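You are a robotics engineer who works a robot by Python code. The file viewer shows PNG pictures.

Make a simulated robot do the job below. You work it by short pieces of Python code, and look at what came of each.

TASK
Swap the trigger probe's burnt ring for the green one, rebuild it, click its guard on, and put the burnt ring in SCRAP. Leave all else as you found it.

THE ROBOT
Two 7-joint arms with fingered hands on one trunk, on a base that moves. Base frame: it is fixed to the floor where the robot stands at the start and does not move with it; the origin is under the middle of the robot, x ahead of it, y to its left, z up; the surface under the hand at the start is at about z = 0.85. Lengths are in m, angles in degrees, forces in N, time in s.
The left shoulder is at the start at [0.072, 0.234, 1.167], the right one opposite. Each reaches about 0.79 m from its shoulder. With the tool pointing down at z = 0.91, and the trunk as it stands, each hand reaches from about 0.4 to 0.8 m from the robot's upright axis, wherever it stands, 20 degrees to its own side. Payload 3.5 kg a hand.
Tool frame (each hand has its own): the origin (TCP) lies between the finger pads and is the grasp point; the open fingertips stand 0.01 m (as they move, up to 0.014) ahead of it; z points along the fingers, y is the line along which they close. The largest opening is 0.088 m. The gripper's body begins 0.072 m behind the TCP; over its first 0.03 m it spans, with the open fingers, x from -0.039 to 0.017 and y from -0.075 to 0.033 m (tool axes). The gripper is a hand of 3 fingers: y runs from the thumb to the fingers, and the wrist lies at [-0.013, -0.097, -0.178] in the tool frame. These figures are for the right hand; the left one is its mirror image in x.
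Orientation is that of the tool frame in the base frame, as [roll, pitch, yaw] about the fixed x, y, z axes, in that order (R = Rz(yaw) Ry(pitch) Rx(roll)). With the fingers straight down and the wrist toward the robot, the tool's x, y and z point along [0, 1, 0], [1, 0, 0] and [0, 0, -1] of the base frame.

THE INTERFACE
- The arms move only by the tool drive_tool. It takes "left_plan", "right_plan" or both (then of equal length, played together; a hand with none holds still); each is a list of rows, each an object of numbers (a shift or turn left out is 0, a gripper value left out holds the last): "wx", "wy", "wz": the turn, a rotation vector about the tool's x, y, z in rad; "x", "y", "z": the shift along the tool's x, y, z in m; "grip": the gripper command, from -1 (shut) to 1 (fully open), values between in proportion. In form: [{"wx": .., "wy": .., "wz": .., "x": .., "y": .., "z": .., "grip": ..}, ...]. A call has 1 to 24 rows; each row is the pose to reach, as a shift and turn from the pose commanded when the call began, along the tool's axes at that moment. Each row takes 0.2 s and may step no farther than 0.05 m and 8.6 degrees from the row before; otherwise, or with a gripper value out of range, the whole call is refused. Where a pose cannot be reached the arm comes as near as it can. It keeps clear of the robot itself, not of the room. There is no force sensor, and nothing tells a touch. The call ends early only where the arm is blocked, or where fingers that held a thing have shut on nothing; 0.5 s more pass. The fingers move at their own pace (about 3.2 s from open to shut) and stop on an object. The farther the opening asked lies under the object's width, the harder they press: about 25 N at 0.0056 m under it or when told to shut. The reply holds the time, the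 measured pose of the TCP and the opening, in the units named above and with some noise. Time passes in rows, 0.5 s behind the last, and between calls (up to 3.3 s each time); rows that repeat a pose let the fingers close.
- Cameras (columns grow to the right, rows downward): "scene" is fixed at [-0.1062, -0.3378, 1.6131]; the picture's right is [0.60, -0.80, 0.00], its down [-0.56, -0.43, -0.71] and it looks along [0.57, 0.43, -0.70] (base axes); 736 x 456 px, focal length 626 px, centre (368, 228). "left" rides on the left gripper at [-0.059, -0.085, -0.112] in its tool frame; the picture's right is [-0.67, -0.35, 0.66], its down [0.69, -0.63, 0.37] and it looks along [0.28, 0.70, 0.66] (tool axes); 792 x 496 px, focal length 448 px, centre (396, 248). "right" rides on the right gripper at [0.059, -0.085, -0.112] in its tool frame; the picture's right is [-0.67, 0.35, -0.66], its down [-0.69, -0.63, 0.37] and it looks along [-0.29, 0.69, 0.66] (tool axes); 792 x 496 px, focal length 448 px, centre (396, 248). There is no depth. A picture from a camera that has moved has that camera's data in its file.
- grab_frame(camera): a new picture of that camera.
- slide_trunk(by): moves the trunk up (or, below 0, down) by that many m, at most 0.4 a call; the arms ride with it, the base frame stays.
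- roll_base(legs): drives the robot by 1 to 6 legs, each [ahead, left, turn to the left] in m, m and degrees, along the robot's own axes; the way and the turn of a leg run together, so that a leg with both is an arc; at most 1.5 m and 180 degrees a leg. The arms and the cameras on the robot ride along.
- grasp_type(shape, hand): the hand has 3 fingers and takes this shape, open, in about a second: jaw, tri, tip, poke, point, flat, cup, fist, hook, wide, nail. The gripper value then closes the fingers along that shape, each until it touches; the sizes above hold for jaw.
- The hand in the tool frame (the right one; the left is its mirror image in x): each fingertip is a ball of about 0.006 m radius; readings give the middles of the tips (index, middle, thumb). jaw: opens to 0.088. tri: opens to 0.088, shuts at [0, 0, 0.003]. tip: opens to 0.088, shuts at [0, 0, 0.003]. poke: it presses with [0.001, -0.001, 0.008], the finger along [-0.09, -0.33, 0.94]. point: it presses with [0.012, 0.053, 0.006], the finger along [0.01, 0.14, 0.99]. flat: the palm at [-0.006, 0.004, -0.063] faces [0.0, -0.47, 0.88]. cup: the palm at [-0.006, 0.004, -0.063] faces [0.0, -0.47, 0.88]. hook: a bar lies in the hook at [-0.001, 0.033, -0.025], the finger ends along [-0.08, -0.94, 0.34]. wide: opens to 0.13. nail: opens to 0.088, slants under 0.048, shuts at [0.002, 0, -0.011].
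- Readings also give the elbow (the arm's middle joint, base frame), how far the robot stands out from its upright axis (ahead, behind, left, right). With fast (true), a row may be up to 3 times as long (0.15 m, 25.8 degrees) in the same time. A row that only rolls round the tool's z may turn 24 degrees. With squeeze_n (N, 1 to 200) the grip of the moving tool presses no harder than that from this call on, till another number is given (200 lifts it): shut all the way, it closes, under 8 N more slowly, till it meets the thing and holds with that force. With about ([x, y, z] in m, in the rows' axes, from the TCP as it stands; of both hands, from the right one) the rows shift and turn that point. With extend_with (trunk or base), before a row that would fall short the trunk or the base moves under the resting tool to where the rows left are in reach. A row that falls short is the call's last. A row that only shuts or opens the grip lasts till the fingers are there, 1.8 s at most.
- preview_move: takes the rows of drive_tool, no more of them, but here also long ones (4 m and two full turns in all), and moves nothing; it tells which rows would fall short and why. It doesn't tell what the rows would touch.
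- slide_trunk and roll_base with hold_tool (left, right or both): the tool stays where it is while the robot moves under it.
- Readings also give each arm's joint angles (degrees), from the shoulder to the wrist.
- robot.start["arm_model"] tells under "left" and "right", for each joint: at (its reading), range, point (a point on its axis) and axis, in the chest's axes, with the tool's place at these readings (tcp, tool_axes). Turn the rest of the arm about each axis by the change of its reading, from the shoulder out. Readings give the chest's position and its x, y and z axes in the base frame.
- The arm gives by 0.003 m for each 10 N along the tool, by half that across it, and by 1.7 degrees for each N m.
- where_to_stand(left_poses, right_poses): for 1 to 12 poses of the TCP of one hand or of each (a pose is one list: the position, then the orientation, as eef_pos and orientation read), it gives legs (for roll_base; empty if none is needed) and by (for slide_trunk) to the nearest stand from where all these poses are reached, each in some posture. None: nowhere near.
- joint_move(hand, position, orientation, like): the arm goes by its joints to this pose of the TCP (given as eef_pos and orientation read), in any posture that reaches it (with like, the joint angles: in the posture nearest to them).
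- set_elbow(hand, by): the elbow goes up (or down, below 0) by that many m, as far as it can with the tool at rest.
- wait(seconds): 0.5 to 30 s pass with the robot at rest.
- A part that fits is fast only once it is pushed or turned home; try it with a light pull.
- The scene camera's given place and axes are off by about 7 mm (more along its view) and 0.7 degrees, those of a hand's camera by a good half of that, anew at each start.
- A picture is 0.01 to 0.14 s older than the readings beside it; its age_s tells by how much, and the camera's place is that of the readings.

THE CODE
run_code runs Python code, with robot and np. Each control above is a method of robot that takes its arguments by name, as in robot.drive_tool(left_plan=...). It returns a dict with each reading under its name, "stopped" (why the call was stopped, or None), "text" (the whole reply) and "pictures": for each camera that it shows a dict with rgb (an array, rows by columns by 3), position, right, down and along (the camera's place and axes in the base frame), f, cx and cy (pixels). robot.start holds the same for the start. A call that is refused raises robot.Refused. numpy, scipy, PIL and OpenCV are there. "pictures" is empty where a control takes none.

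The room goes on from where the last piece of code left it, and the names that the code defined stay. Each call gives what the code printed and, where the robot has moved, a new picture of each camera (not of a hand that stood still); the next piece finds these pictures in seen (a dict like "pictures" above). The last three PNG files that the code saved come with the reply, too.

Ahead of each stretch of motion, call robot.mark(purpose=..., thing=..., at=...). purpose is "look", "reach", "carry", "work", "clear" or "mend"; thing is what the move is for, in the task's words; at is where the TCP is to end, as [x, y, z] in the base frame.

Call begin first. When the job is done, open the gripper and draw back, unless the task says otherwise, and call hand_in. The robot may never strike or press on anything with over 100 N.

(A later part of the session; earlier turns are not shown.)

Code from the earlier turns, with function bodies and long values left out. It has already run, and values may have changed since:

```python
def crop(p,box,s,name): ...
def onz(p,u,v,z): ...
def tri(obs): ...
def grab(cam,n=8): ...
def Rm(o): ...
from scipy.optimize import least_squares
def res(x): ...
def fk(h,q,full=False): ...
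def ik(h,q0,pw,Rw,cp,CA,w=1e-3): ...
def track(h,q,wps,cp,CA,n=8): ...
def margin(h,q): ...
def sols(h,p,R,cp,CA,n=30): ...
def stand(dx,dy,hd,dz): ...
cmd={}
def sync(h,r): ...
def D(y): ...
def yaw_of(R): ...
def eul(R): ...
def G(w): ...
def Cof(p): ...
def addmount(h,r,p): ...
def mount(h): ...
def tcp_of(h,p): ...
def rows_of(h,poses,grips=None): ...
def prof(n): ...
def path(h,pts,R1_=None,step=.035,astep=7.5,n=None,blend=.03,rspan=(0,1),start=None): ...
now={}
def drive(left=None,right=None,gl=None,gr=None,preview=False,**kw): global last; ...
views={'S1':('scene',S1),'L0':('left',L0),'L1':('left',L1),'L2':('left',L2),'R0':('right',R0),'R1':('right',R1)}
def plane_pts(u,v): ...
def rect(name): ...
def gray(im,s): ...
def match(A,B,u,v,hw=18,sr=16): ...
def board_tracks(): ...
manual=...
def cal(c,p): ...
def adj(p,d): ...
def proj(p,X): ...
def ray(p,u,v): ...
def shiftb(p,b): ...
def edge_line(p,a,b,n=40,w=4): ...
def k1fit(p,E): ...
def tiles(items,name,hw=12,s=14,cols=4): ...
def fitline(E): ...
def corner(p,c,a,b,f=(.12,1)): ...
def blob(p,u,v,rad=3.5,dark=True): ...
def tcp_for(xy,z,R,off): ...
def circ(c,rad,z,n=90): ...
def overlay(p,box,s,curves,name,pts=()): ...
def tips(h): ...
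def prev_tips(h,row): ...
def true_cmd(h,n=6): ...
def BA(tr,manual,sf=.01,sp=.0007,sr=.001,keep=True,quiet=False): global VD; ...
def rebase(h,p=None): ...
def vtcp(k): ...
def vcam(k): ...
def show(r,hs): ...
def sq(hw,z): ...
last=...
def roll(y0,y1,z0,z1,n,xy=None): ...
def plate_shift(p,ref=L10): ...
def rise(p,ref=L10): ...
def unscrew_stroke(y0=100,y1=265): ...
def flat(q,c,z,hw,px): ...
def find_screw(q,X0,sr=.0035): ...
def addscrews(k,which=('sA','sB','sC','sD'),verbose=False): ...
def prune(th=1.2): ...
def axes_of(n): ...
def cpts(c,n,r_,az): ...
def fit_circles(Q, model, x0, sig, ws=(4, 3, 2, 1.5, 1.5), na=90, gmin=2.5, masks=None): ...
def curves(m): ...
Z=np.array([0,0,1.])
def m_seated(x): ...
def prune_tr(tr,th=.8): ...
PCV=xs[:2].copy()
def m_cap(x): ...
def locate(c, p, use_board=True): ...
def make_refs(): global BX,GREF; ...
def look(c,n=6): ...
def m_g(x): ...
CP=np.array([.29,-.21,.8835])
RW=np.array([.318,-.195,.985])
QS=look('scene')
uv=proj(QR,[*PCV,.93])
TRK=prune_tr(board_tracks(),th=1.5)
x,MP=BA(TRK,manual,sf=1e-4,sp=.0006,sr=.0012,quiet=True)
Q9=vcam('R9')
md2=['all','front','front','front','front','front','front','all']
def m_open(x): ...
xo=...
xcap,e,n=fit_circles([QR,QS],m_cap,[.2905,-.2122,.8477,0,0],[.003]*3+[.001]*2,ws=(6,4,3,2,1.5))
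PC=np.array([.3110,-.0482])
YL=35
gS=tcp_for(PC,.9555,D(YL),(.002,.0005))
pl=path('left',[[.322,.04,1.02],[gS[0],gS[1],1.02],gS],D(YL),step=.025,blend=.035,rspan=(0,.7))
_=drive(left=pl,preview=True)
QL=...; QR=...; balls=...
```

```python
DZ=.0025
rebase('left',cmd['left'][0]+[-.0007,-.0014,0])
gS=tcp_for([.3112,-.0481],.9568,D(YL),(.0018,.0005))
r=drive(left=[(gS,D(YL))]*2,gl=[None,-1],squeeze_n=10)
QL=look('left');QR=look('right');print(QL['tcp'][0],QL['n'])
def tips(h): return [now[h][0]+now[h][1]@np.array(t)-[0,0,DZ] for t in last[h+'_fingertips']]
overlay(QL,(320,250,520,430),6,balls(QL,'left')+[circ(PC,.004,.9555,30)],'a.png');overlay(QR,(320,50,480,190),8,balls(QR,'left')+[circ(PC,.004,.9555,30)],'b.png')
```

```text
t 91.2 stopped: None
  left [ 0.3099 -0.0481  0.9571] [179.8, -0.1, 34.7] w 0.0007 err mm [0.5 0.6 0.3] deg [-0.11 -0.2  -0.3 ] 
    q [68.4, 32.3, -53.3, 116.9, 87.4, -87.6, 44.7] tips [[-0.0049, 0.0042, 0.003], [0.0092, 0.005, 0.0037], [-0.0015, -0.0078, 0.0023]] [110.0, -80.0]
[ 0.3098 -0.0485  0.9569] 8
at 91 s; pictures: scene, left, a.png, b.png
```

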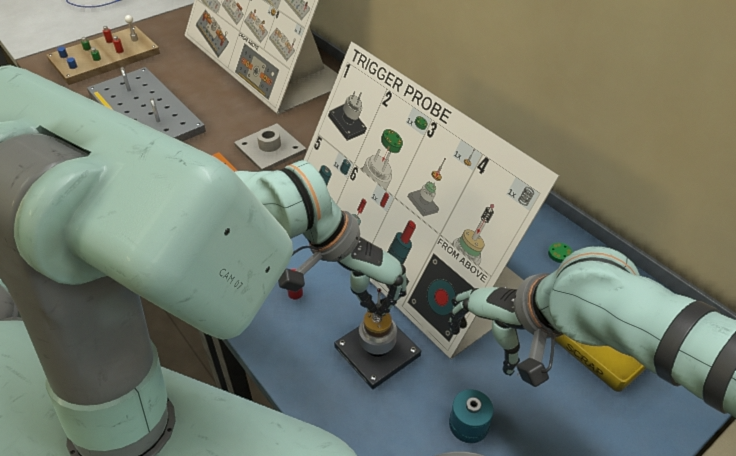

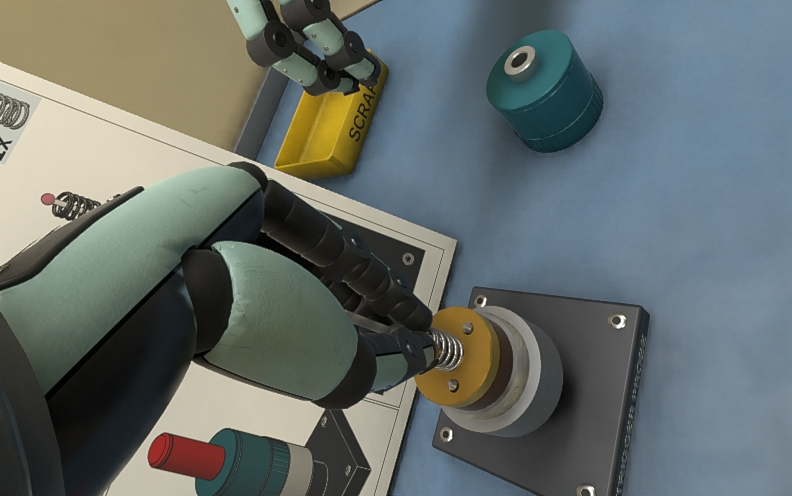

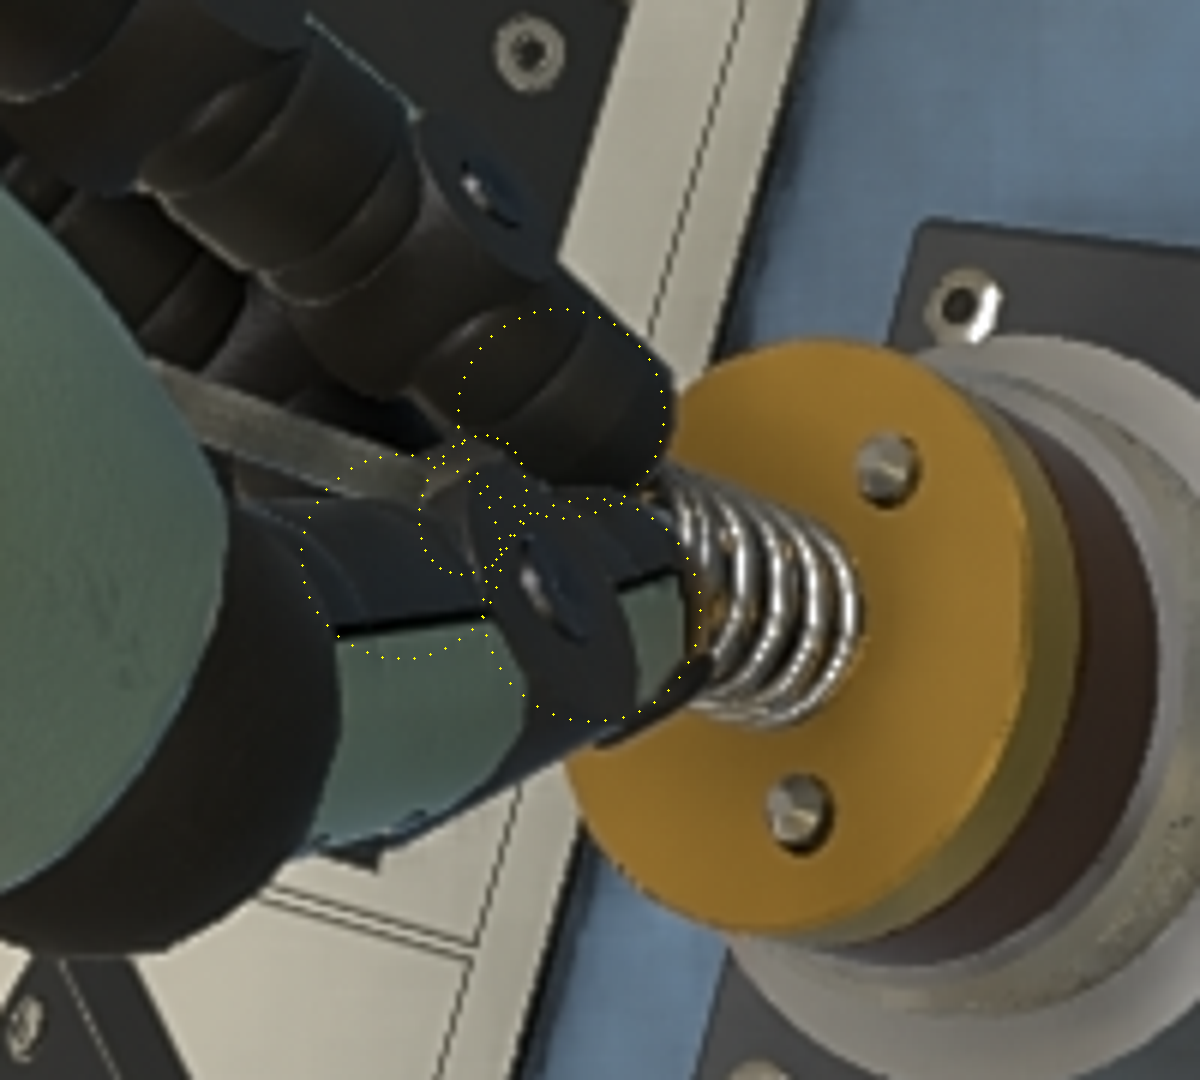

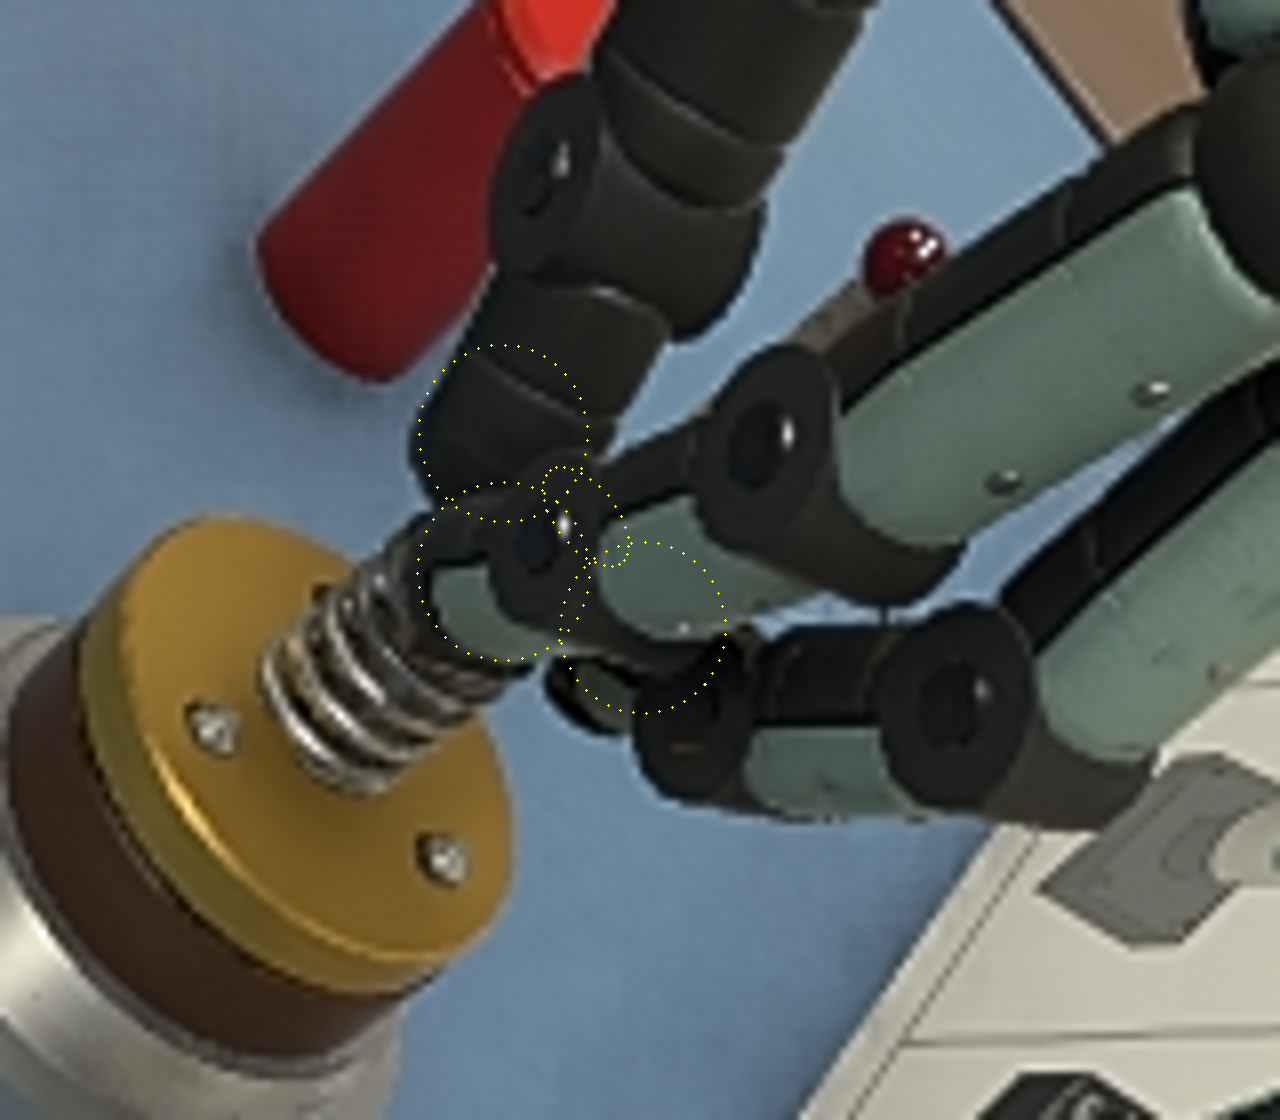

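```python
PINAZ=np.radians([-15,105,225]);PR=.0125
def m_sty(x):
    n=np.array([x[3],x[4],1]);n/=np.linalg.norm(n);c=x[:3]
    o=[(c+n*.0053,n,.019,'all'),(c,n,.0189,'front')]
    for h in cpts(c+n*.0053,n,PR,PINAZ+x[5]):o.append((h,n,.0023,'all'))
    return o
def rep(x,ref): print('d mm',np.round((x[:3]-ref)*1e3,2),'tilt/yaw',np.round(np.degrees(x[3:]),2))
SEAT=np.array([*PC,.9198])
xst,e,n=fit_circles([QL,QR],m_sty,[*SEAT+[0,0,.001],0,0,0],[.003]*3+[.06]*3);rep(xst,SEAT)
robot.mark(purpose='carry',thing='stylus with its spring',at=[.325,.09,.99])
r=drive(left=[(gS+[0,0,z],D(YL)) for z in(.002,.005,.009,.014,.018)])
QL=look('left');QR=look('right');print(QL['tcp'][0],QL['n'])
xst,e,n=fit_circles([QL,QR],m_sty,[*SEAT+[0,0,.019],0,0,0],[.003]*3+[.06]*3,ws=(8,6,4,3,2,1.5));rep(xst,SEAT);print(e)
overlay(QL,(360,260,600,460),5,curves(m_sty(xst)),'a.png');overlay(QR,(300,30,480,200),7,curves(m_sty(xst)),'b.png')
```

```text
d mm [-0.46  0.33  0.41] tilt/yaw [ 2.03 -0.55  2.25]
t 92.7 stopped: None
  left [ 0.3097 -0.048   0.9743] [179.8, -0.1, 34.6] w 0.0 err mm [ 0.3  0.7 -0.5] deg [-0.11 -0.2  -0.4 ] 
    q [70.5, 32.5, -51.7, 117.2, 90.6, -89.8, 46.2] tips [[-0.0066, 0.0022, 0.0032], [0.0086, 0.0042, 0.0038], [-0.001, -0.0052, 0.0017]] [100.0, -100.0]
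[ 0.3098 -0.0479  0.9751] 12
d mm [-1.61  0.51 17.73] tilt/yaw [ 0.68  2.5  -3.15]
0.566339024991494
at 93 s; pictures: scene, left, a.png, b.png
```

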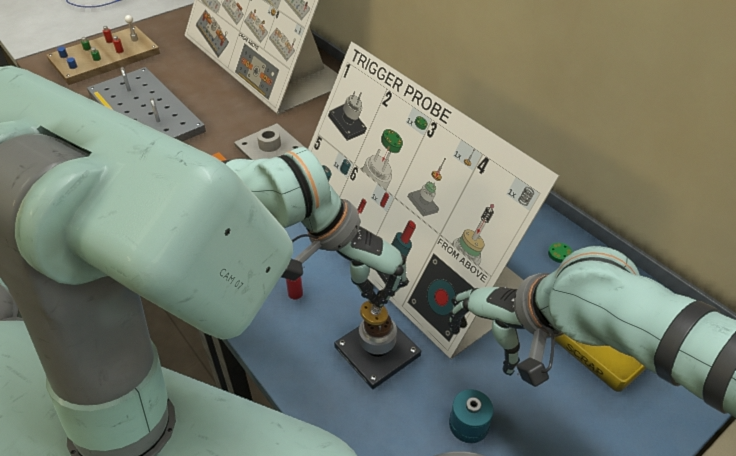

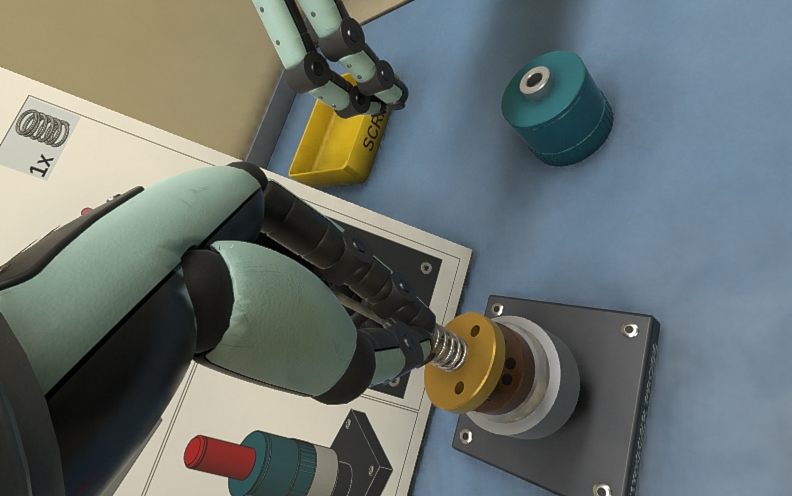

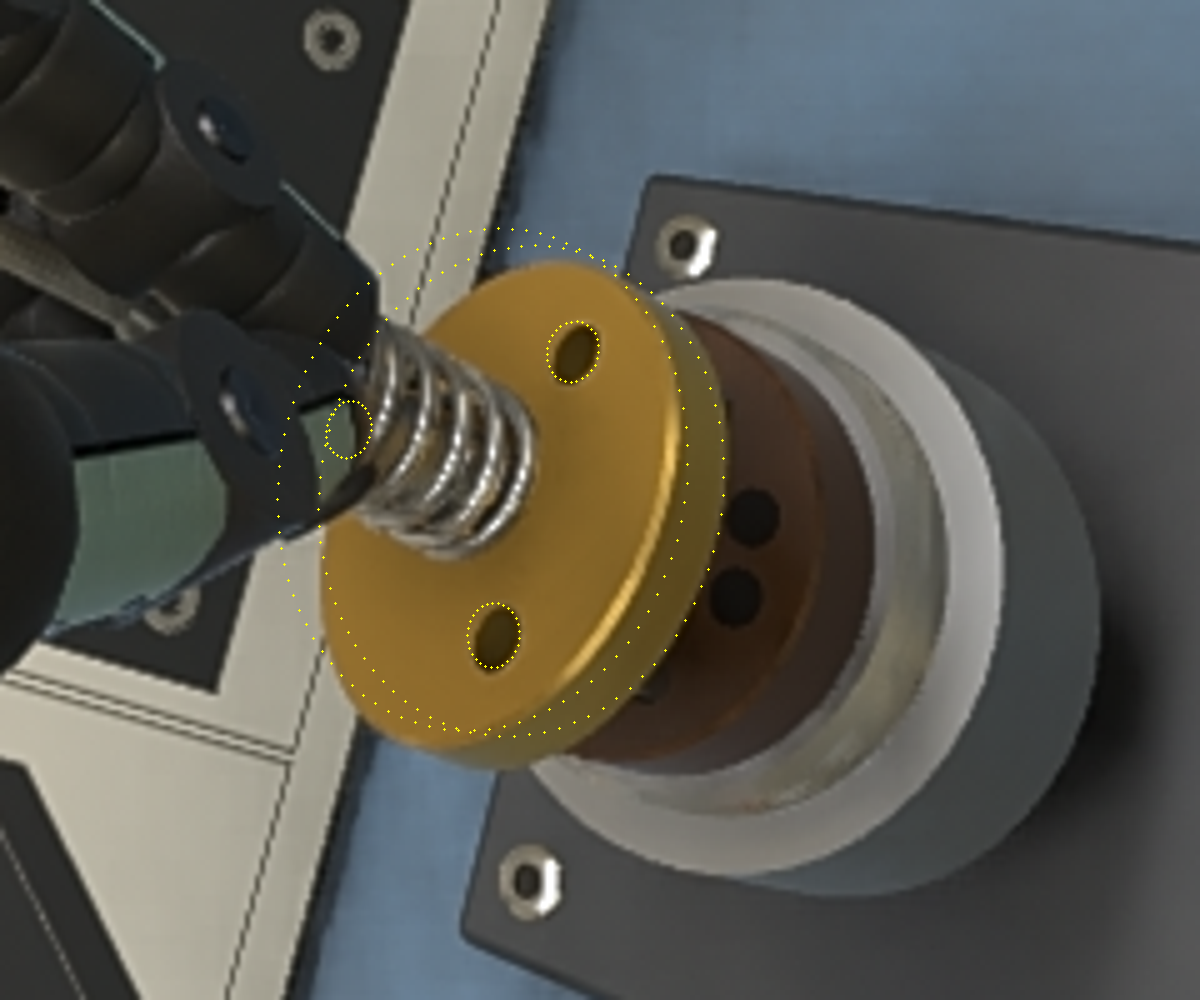

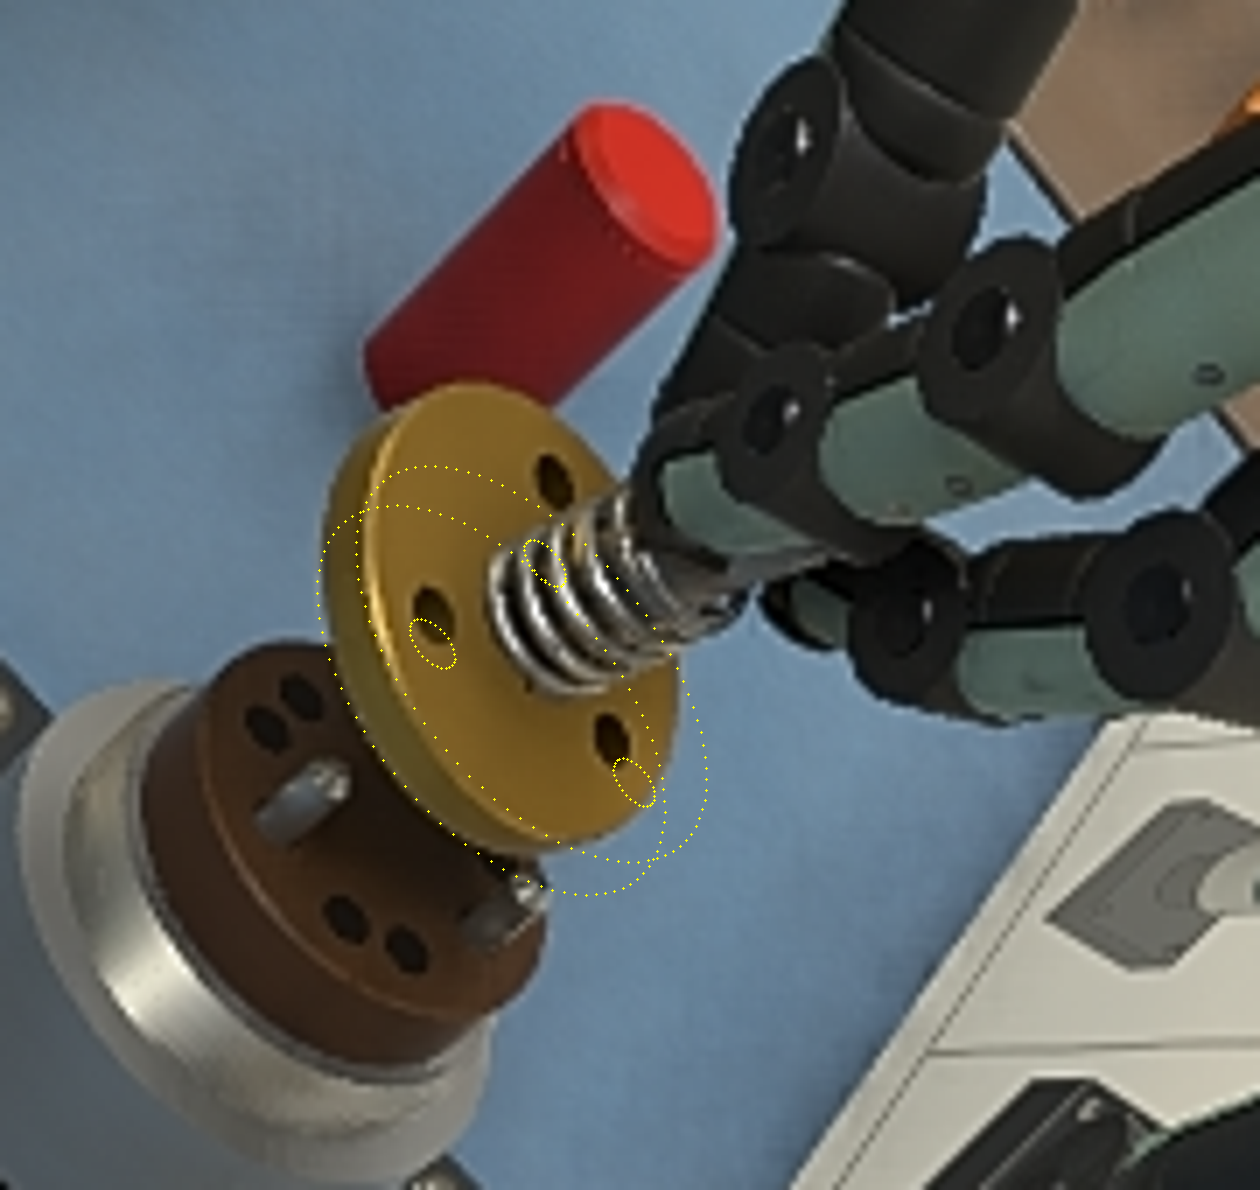

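```python
QL=look('left');QR=look('right')
def from_holes(obs,x0,off):
    def f(x):
        n=np.array([x[3],x[4],1]);n/=np.linalg.norm(n);Hs=cpts(x[:3]+n*off,n,PR,PINAZ+x[5])
        return np.concatenate([proj(q,Hs[i])-uv for q,i,uv in obs])
    s=least_squares(f,x0,x_scale=[.001]*3+[.02]*3);return s.x
xi=from_holes([(QR,1,(300+553/7,30+483/7)),(QR,2,(300+434/7,30+615/7)),(QR,0,(300+611/7,30+741/7)),(QL,2,(360+576/5,260+353/5)),(QL,1,(360+496/5,260+636/5))],[*SEAT+[0,0,.019],0,0,0],.0053);rep(xi,SEAT)
xst,e,n=fit_circles([QL,QR],m_sty,xi,[.003]*3+[.06]*3,ws=(3,2,1.5));rep(xst,SEAT);print(e)
def in_tool(h,x,hs):
    n=np.array([x[3],x[4],1]);n/=np.linalg.norm(n)
    return [np.round(now[h][1].T@(x[:3]+n*a+[0,0,DZ]-now[h][0])*1e3,1) for a in hs]
print(in_tool('left',xst,[0,.024,.031,.0357,.066]))
overlay(QL,(300,240,540,440),5,curves(m_sty(xst)),'a.png');overlay(QR,(300,30,480,200),7,curves(m_sty(xst)),'b.png')
QS=look('scene');crop(QS,(335,255,425,365),10,'c.png')
```

```text
d mm [-5.6   3.64 20.07] tilt/yaw [ 14.38 -11.15   4.08]
d mm [-5.6   3.92 19.57] tilt/yaw [ 14.08 -11.03   5.1 ]
0.30054661081490675
[array([-1.5, -5.6, 32.4]), array([0.7, 1.3, 9.5]), array([1.3, 3.3, 2.9]), array([ 1.7,  4.7, -1.6]), array([  4.5,  13.4, -30.5])]
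at 93 s; pictures: a.png, b.png, c.png
```

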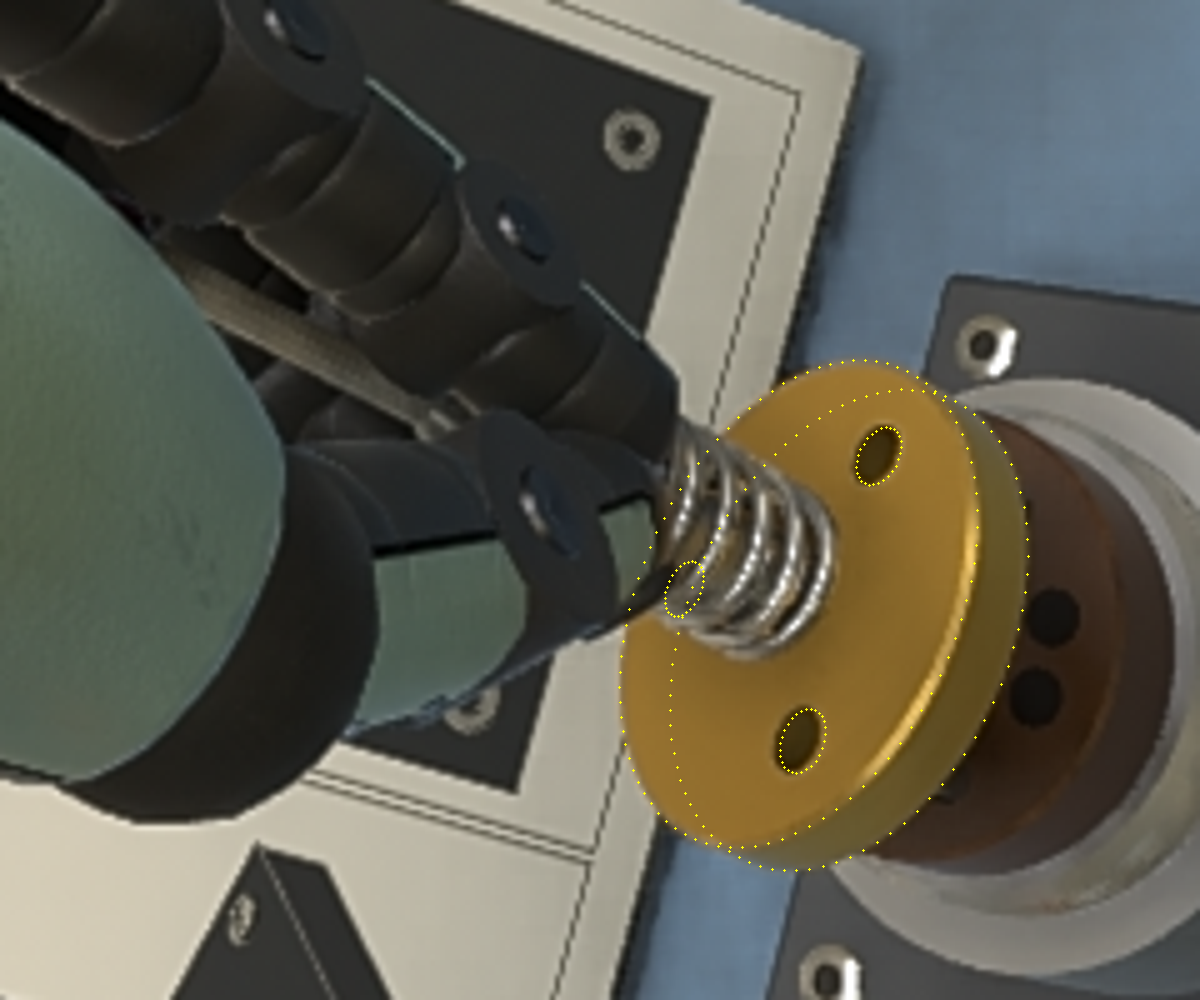

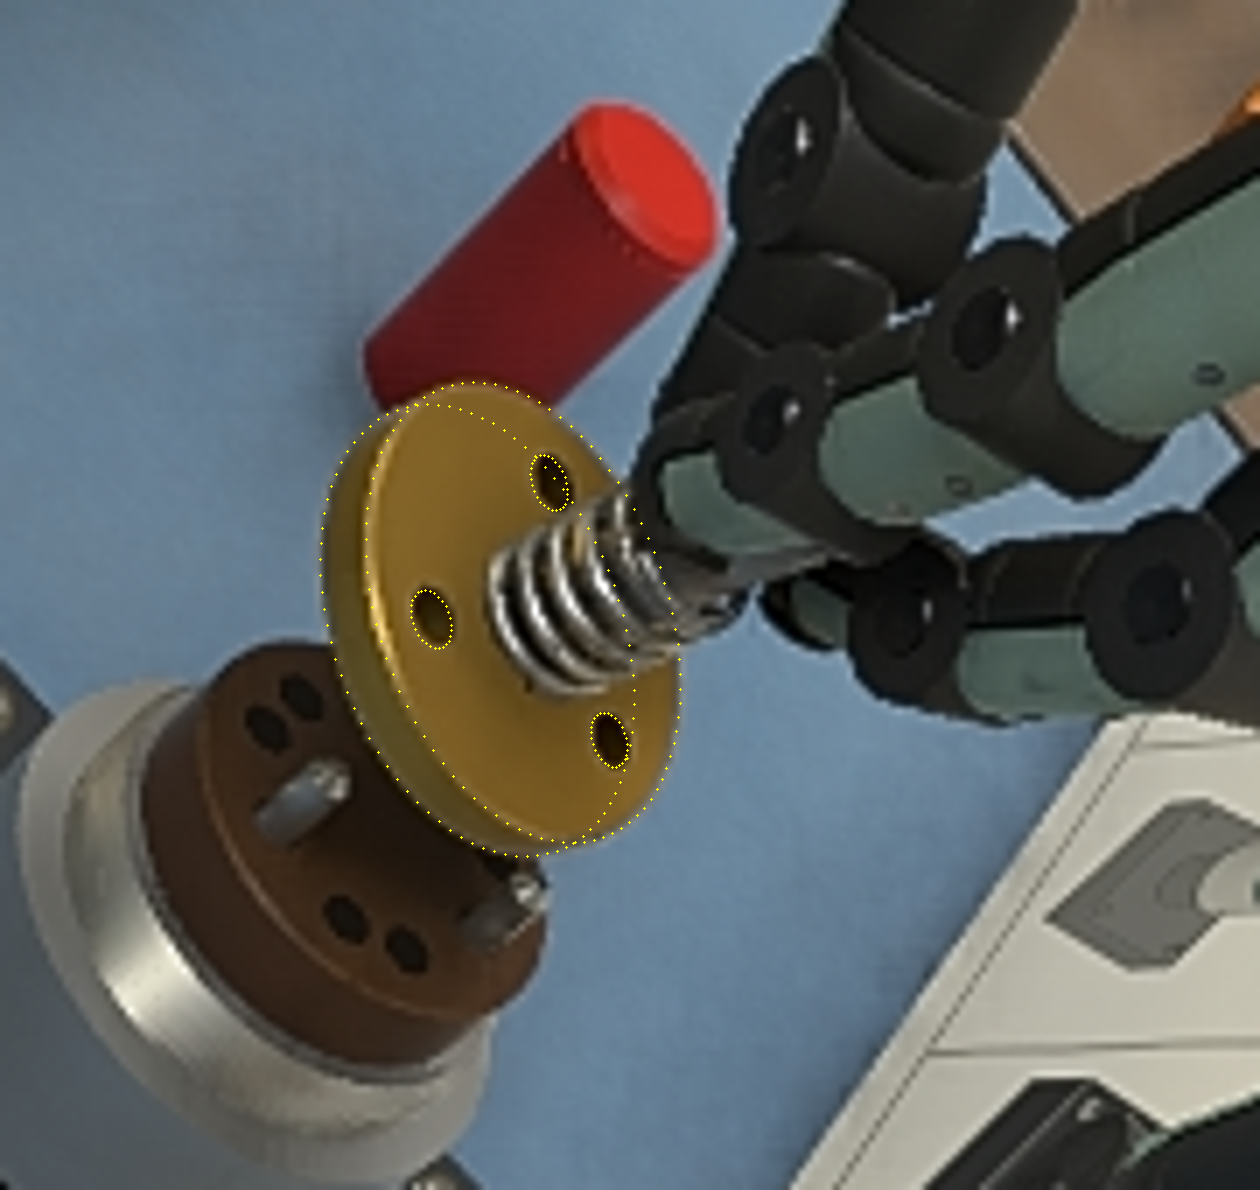

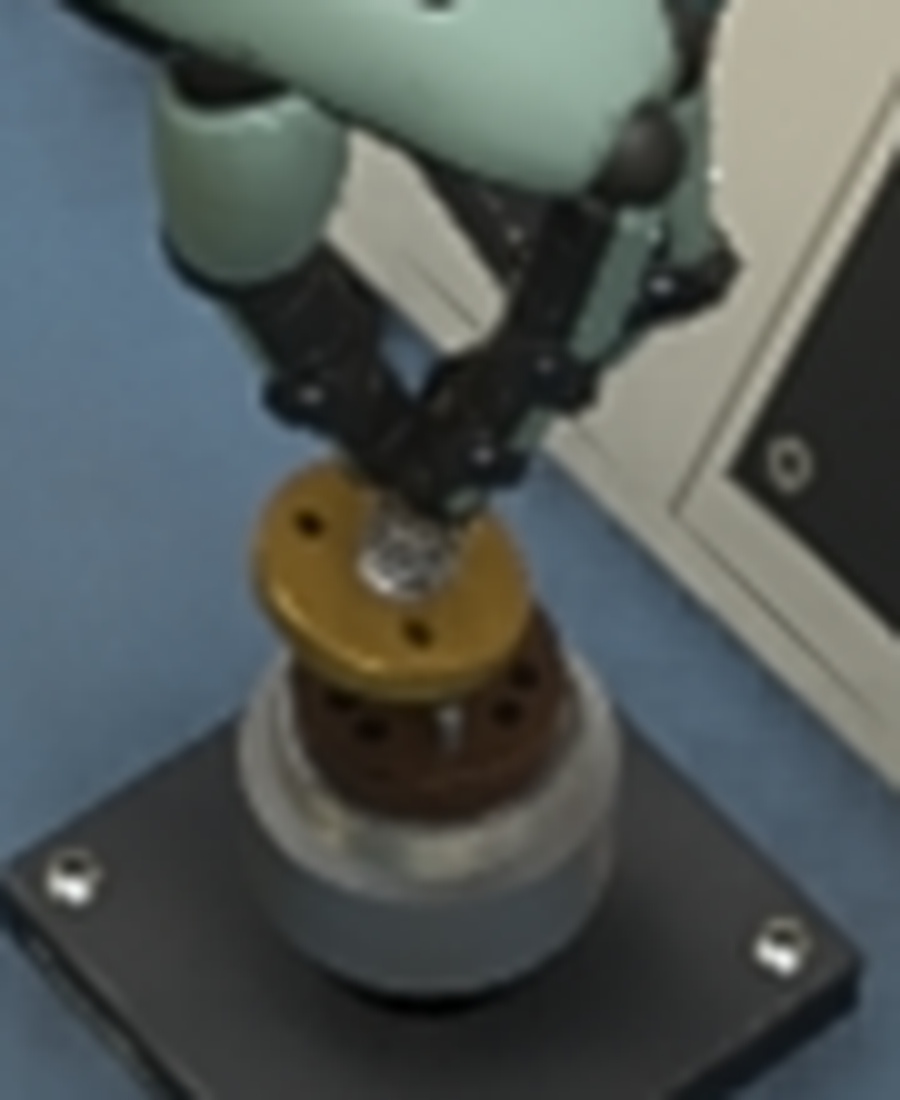

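```python
def frame_of(x):
    a,b,n=axes_of([x[3],x[4],1]);F=np.array([a,b,n]).T;return F@Rm([0,0,np.degrees(x[5]) if len(x)>5 else 0])
def inhand(h,x,T=None):
    p,R=T or cmd[h];return R.T@(x[:3]-p),R.T@frame_of(x)
def hand_for(ih,c,yaw=0):
    R=Rm([0,0,yaw])@ih[1].T;return np.array(c)-R@ih[0],R
def obj_at(ih,T):
    p,R=T;F=R@ih[1];n=F[:,2];a,b,_=axes_of(n);return np.r_[p+R@ih[0],n[0]/n[2],n[1]/n[2],np.arctan2(F[:,0]@b,F[:,0]@a)]
IHS=inhand('left',xst);IHS0=inhand('left',xst,QL['tcp']);LST0=QL
SP=np.array([.262,.072,.8477+.005])
pT,RT=hand_for(IHS,SP,8);print(pT,eul(RT))
t,C=mount('left');q=dict(QL);q['position']=pT+RT@t;q['right'],q['down'],q['along']=(RT@C).T;print(q['position'],proj(q,[*PC,.92]),proj(q,[*PC,.95]),proj(q,MP['sC']))
p0=cmd['left'][0]
pl=path('left',[p0+[-.002,.004,.012],[pT[0]+.005,pT[1]-.012,p0[2]+.008],pT+[0,0,.04],pT],RT,step=.022,blend=.04,rspan=(0,.8))
_=drive(left=pl,preview=True);print(len(pl))
if 'every row' in _['text']:
    robot.mark(purpose='carry',thing='stylus with its spring',at=list(pT))
    r=drive(left=pl)
    QL=look('left');QR=look('right');QS=look('scene')
    xi=obj_at(IHS0,QL['tcp']);rep(xi,SP)
    xst,e,n=fit_circles([QL,QR],m_sty,xi,[.003]*3+[.06]*3,ws=(6,4,3,2,1.5));rep(xst,SP);print(e)
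    print(in_tool('left',xst,[0,.024,.031,.0357,.066]))
    overlay(QL,(300,240,540,440),5,curves(m_sty(xst)),'a.png')
```

```text
[0.2575 0.0741 0.8883] [163.37  -4.98  37.33]
[0.1364 0.1247 0.9648] [356.2508 105.6465] [307.2525  69.8222] [452.0594 209.3602]
every row is in reach
left fingertips at the last pose, as now bent (base frame): [[0.255, 0.069, 0.885], [0.268, 0.076, 0.886], [0.254, 0.078, 0.885]]
12
t 96.1 stopped: None
  left [0.2575 0.0741 0.8878] [163.6, -4.9, 37.1] w 0.0 err mm [ 0.  -0.  -0.5] deg [ 0.13  0.2  -0.21] 
    q [26.7, 50.8, -34.2, 133.1, 72.7, -62.0, 9.8] tips [[-0.0041, 0.0017, 0.0026], [0.0099, 0.0034, 0.0034], [-0.0003, -0.0052, 0.0012]] [250.0, -100.0]
d mm [-0.55 -0.53 -0.49] tilt/yaw [ 0.48 -0.05  8.13]
d mm [ 0.02 -0.81 -0.43] tilt/yaw [1.71 0.83 9.37]
0.29873705742171563
[array([-1. , -4.5, 33.1]), array([ 1.8,  2.4, 10.3]), array([2.7, 4.4, 3.7]), array([ 3.2,  5.7, -0.8]), array([  6.8,  14.4, -29.6])]
at 96 s; pictures: scene, left, a.png
```

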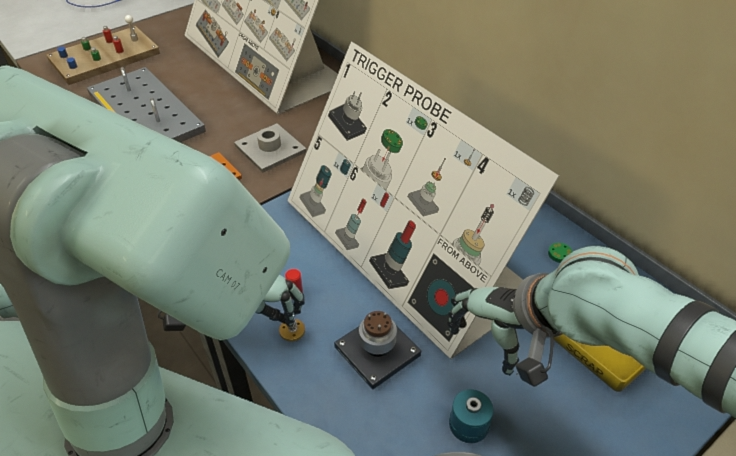

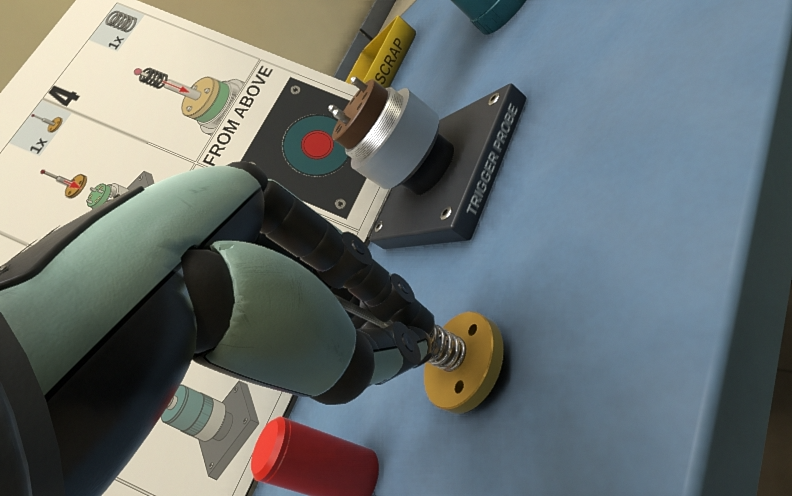

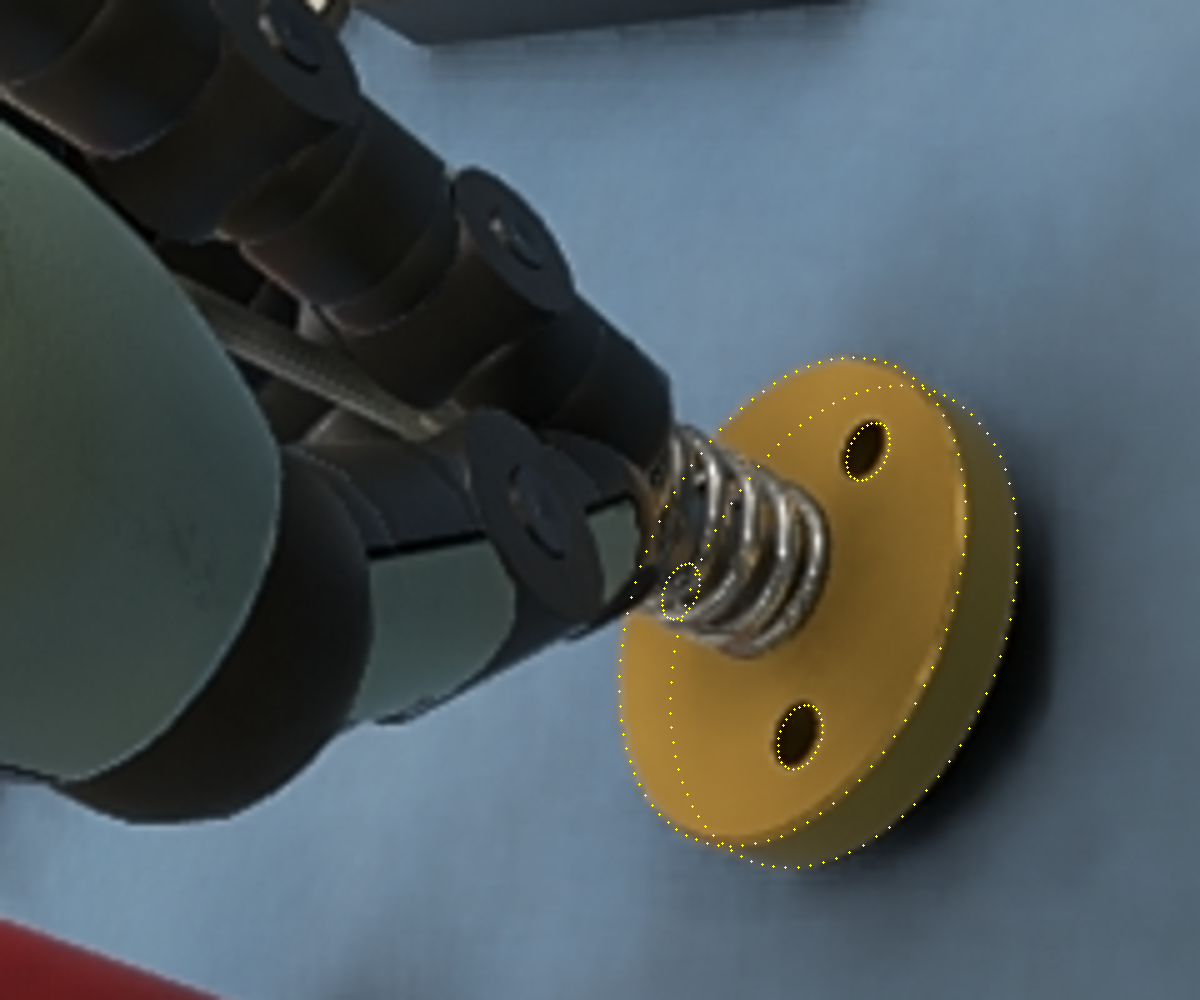

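```python
views['L21']=('left',QL['raw']);addscrews('L21');QRpins=QR;LST1=QL
YR=157.5;OFFR=(-.0012,-.0006)
gR=tcp_for(PC,.9225,D(YR),OFFR)
robot.mark(purpose='reach',thing='burnt ring',at=list(gR))
pl=path('right',[[gR[0],gR[1],.975],gR],D(YR),step=.025,blend=.03,rspan=(0,.7))
_=drive(right=pl,preview=True)
if 'every row' in _['text']:
    r=drive(right=pl,gr=G(.052))
    QL=look('left');QR=look('right');print(QR['tcp'][0],QR['n']);views['R11']=('right',QR['raw']);addscrews('R11')
    overlay(QR,(280,240,500,460),5,balls(QR,'right'),'a.png');overlay(QL,(280,20,460,200),6,balls(QL,'right'),'b.png')
```

```text
every row is in reach
right fingertips at the last pose, as now bent (base frame): [[0.321, -0.009, 0.919], [0.334, -0.015, 0.918], [0.295, -0.084, 0.92]]
t 98.7 stopped: None
  right [ 0.3098 -0.046   0.9209] [-179.9, -0.1, 157.7] w 0.0517 err mm [-0.3  1.2 -1.6] deg [-0.05  0.13  0.2 ] 
    q [83.1, 59.2, -82.2, 130.8, 68.9, -59.6, 65.5] tips [[0.0056, 0.032, 0.0024], [-0.0087, 0.0324, 0.0042], [0.0001, -0.0321, 0.0031]] [70.0, -140.0]
[ 0.3105 -0.0473  0.9212] 2
at 99 s; pictures: scene, right, a.png, b.png
```

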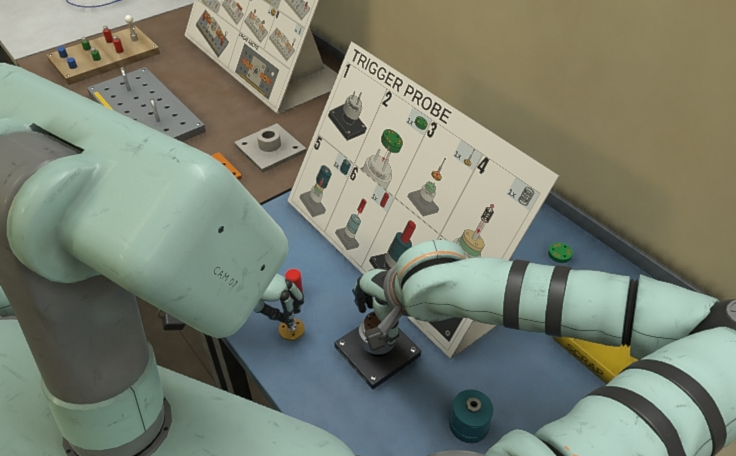

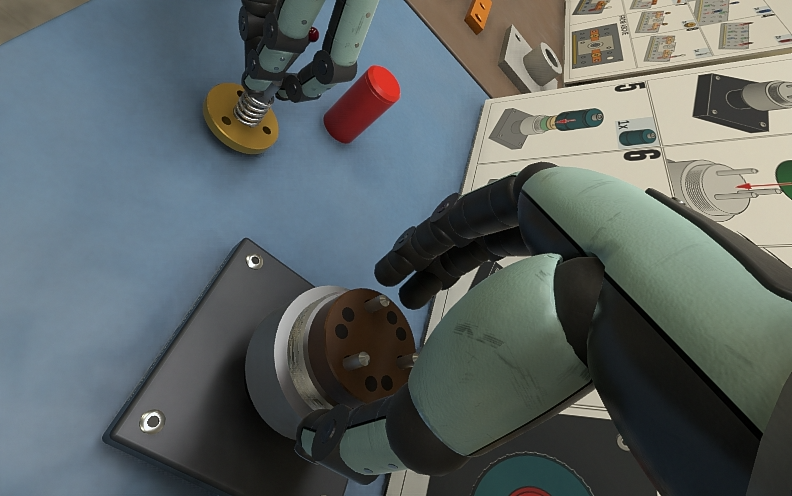

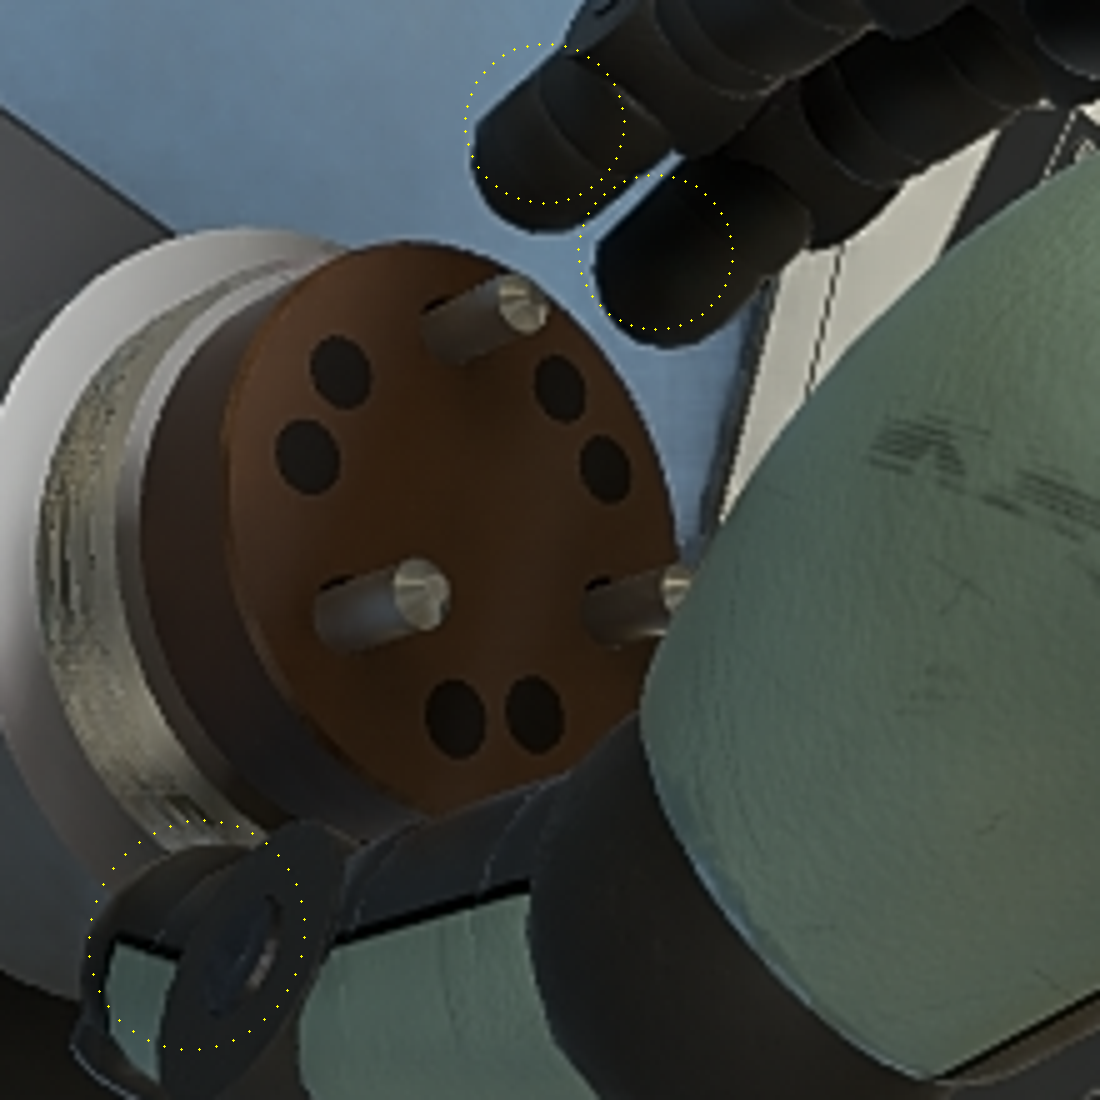

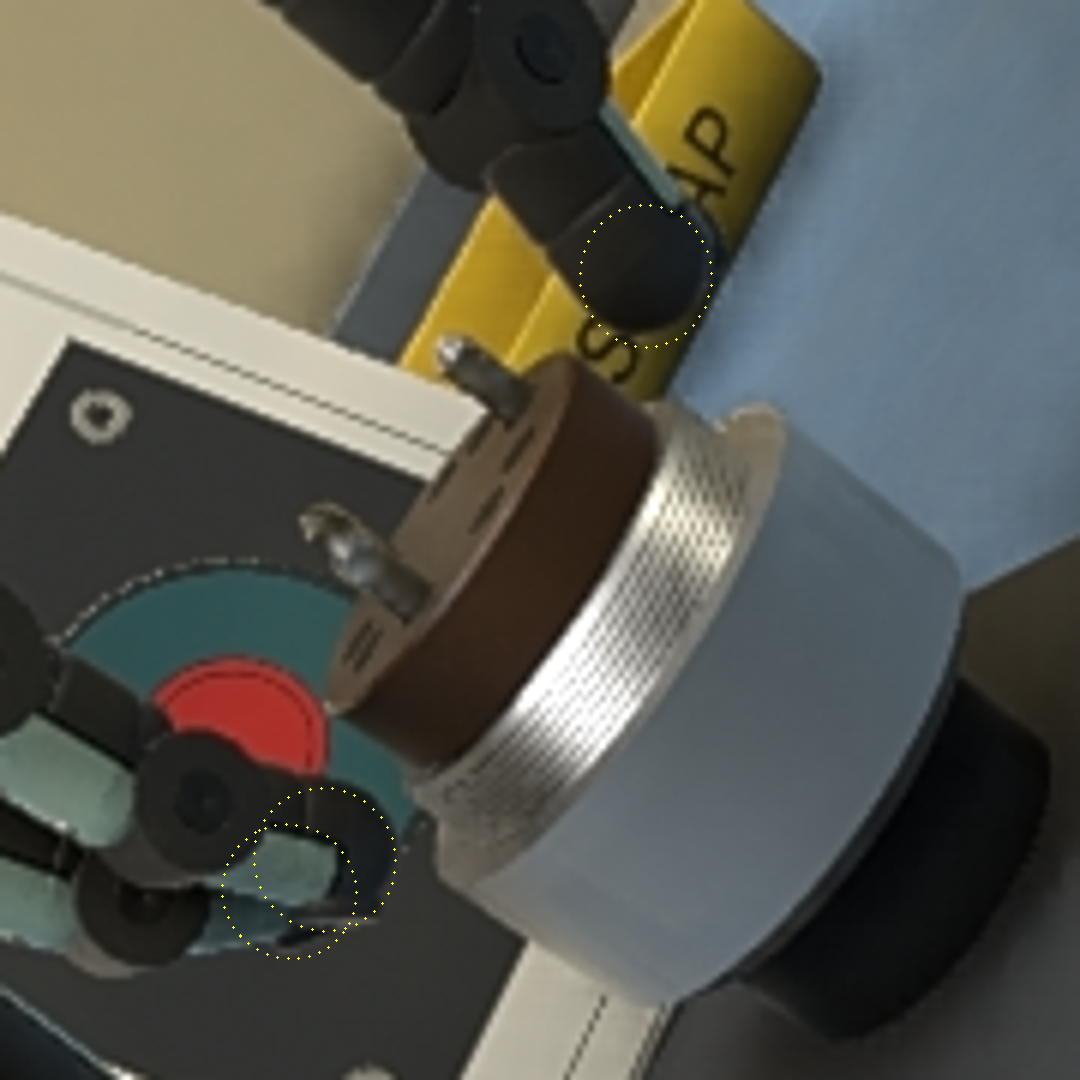

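```python
PADAZ=np.concatenate([PINAZ+np.radians(60+s_*11.5) for s_ in(-1,1)]);PADR=.0135
def m_ring(x,holes=True,pr=None):
    pr=pr if pr is not None else RP
    n=np.array([x[3],x[4],1]);n/=np.linalg.norm(n);c=x[:3];t=c+n*pr[0]
    o=[(t,n,pr[1],'all'),(c,n,pr[1],'front')]
    for h in cpts(t,n,pr[2],np.concatenate([PINAZ+np.radians(60)+s_*pr[3] for s_ in(-1,1)])+x[5]):o.append((h,n,pr[4],'all'))
    if holes:
        for h in cpts(t,n,PR,PINAZ+x[5]):o.append((h,n,.0023,'all'))
    return o
RSEAT=np.array([*PC,.9101]);RP=[.0097,.019,.0135,np.radians(11.5),.0023]
xr,e,n=fit_circles([QL,QR,QRpins],lambda x:m_ring(x,False,x[6:]),[*RSEAT,0,0,0,*RP],[.002]*3+[.001]*2+[.05,.001,.001,.001,.05,.0005]);print(xr,e);RP=xr[6:];rep(xr[:6],RSEAT);XR_SEAT=xr[:6]
print('pin tips',tri([(QR,280+435/5,240+592/5),(QL,280+445/6,20+344/6)]),tri([(QR,280+530/5,240+303/5),(QL,280+337/6,20+541/6)]))
overlay(QR,(280,260,440,420),7,curves(m_ring(xr,False)),'c.png',cpts(np.r_[PC,.9285],Z,PR,PINAZ));QRseat=QR
gR=gR+[0,0,.0005]
r=drive(right=[(gR,D(YR))]*2,gr=[G(.046),-1],squeeze_n=10)
QL=look('left');QR=look('right');print(QR['tcp'][0],QR['n'])
xr,e,n=fit_circles([QL,QR],lambda x:m_ring(x,False),XR_SEAT,[.003]*3+[.06]*3);rep(xr,RSEAT)
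overlay(QR,(280,240,500,460),5,balls(QR,'right')+curves(m_ring(xr,False)),'a.png');overlay(QL,(280,20,460,200),6,balls(QL,'right'),'b.png',cpts(np.r_[PC,.9285],Z,PR,PINAZ))
```

```text
[ 0.3109 -0.0481  0.9098 -0.0078  0.0064  0.0079  0.0096  0.019   0.013
  0.2496  0.0024] 0.29640659144904125
d mm [-0.05  0.1  -0.32] tilt/yaw [-0.45  0.37  0.45]
pin tips (array([ 0.3021, -0.0574,  0.9284]), [array([ 0., -0.]), array([ 0., -0.])]) (array([ 0.3076, -0.0366,  0.9282]), [array([ 0.8, -0.4]), array([ 0.5, -0.1])])
t 100.7 stopped: None
  right [ 0.3107 -0.0463  0.9222] [-179.9, -0.1, 157.7] w 0.0328 err mm [ 0.6  0.9 -0.8] deg [-0.05  0.13  0.2 ] 
    q [83.2, 59.3, -82.2, 130.9, 69.1, -59.6, 65.5] tips [[0.0046, 0.021, 0.0034], [-0.0084, 0.021, 0.0036], [0.0002, -0.0236, 0.0017]] [70.0, -140.0]
[ 0.3107 -0.0473  0.922 ] 2
d mm [ 0.48 -0.32 -0.18] tilt/yaw [-0.6   0.85 -0.72]
at 101 s; pictures: scene, right, c.png, a.png, b.png
```

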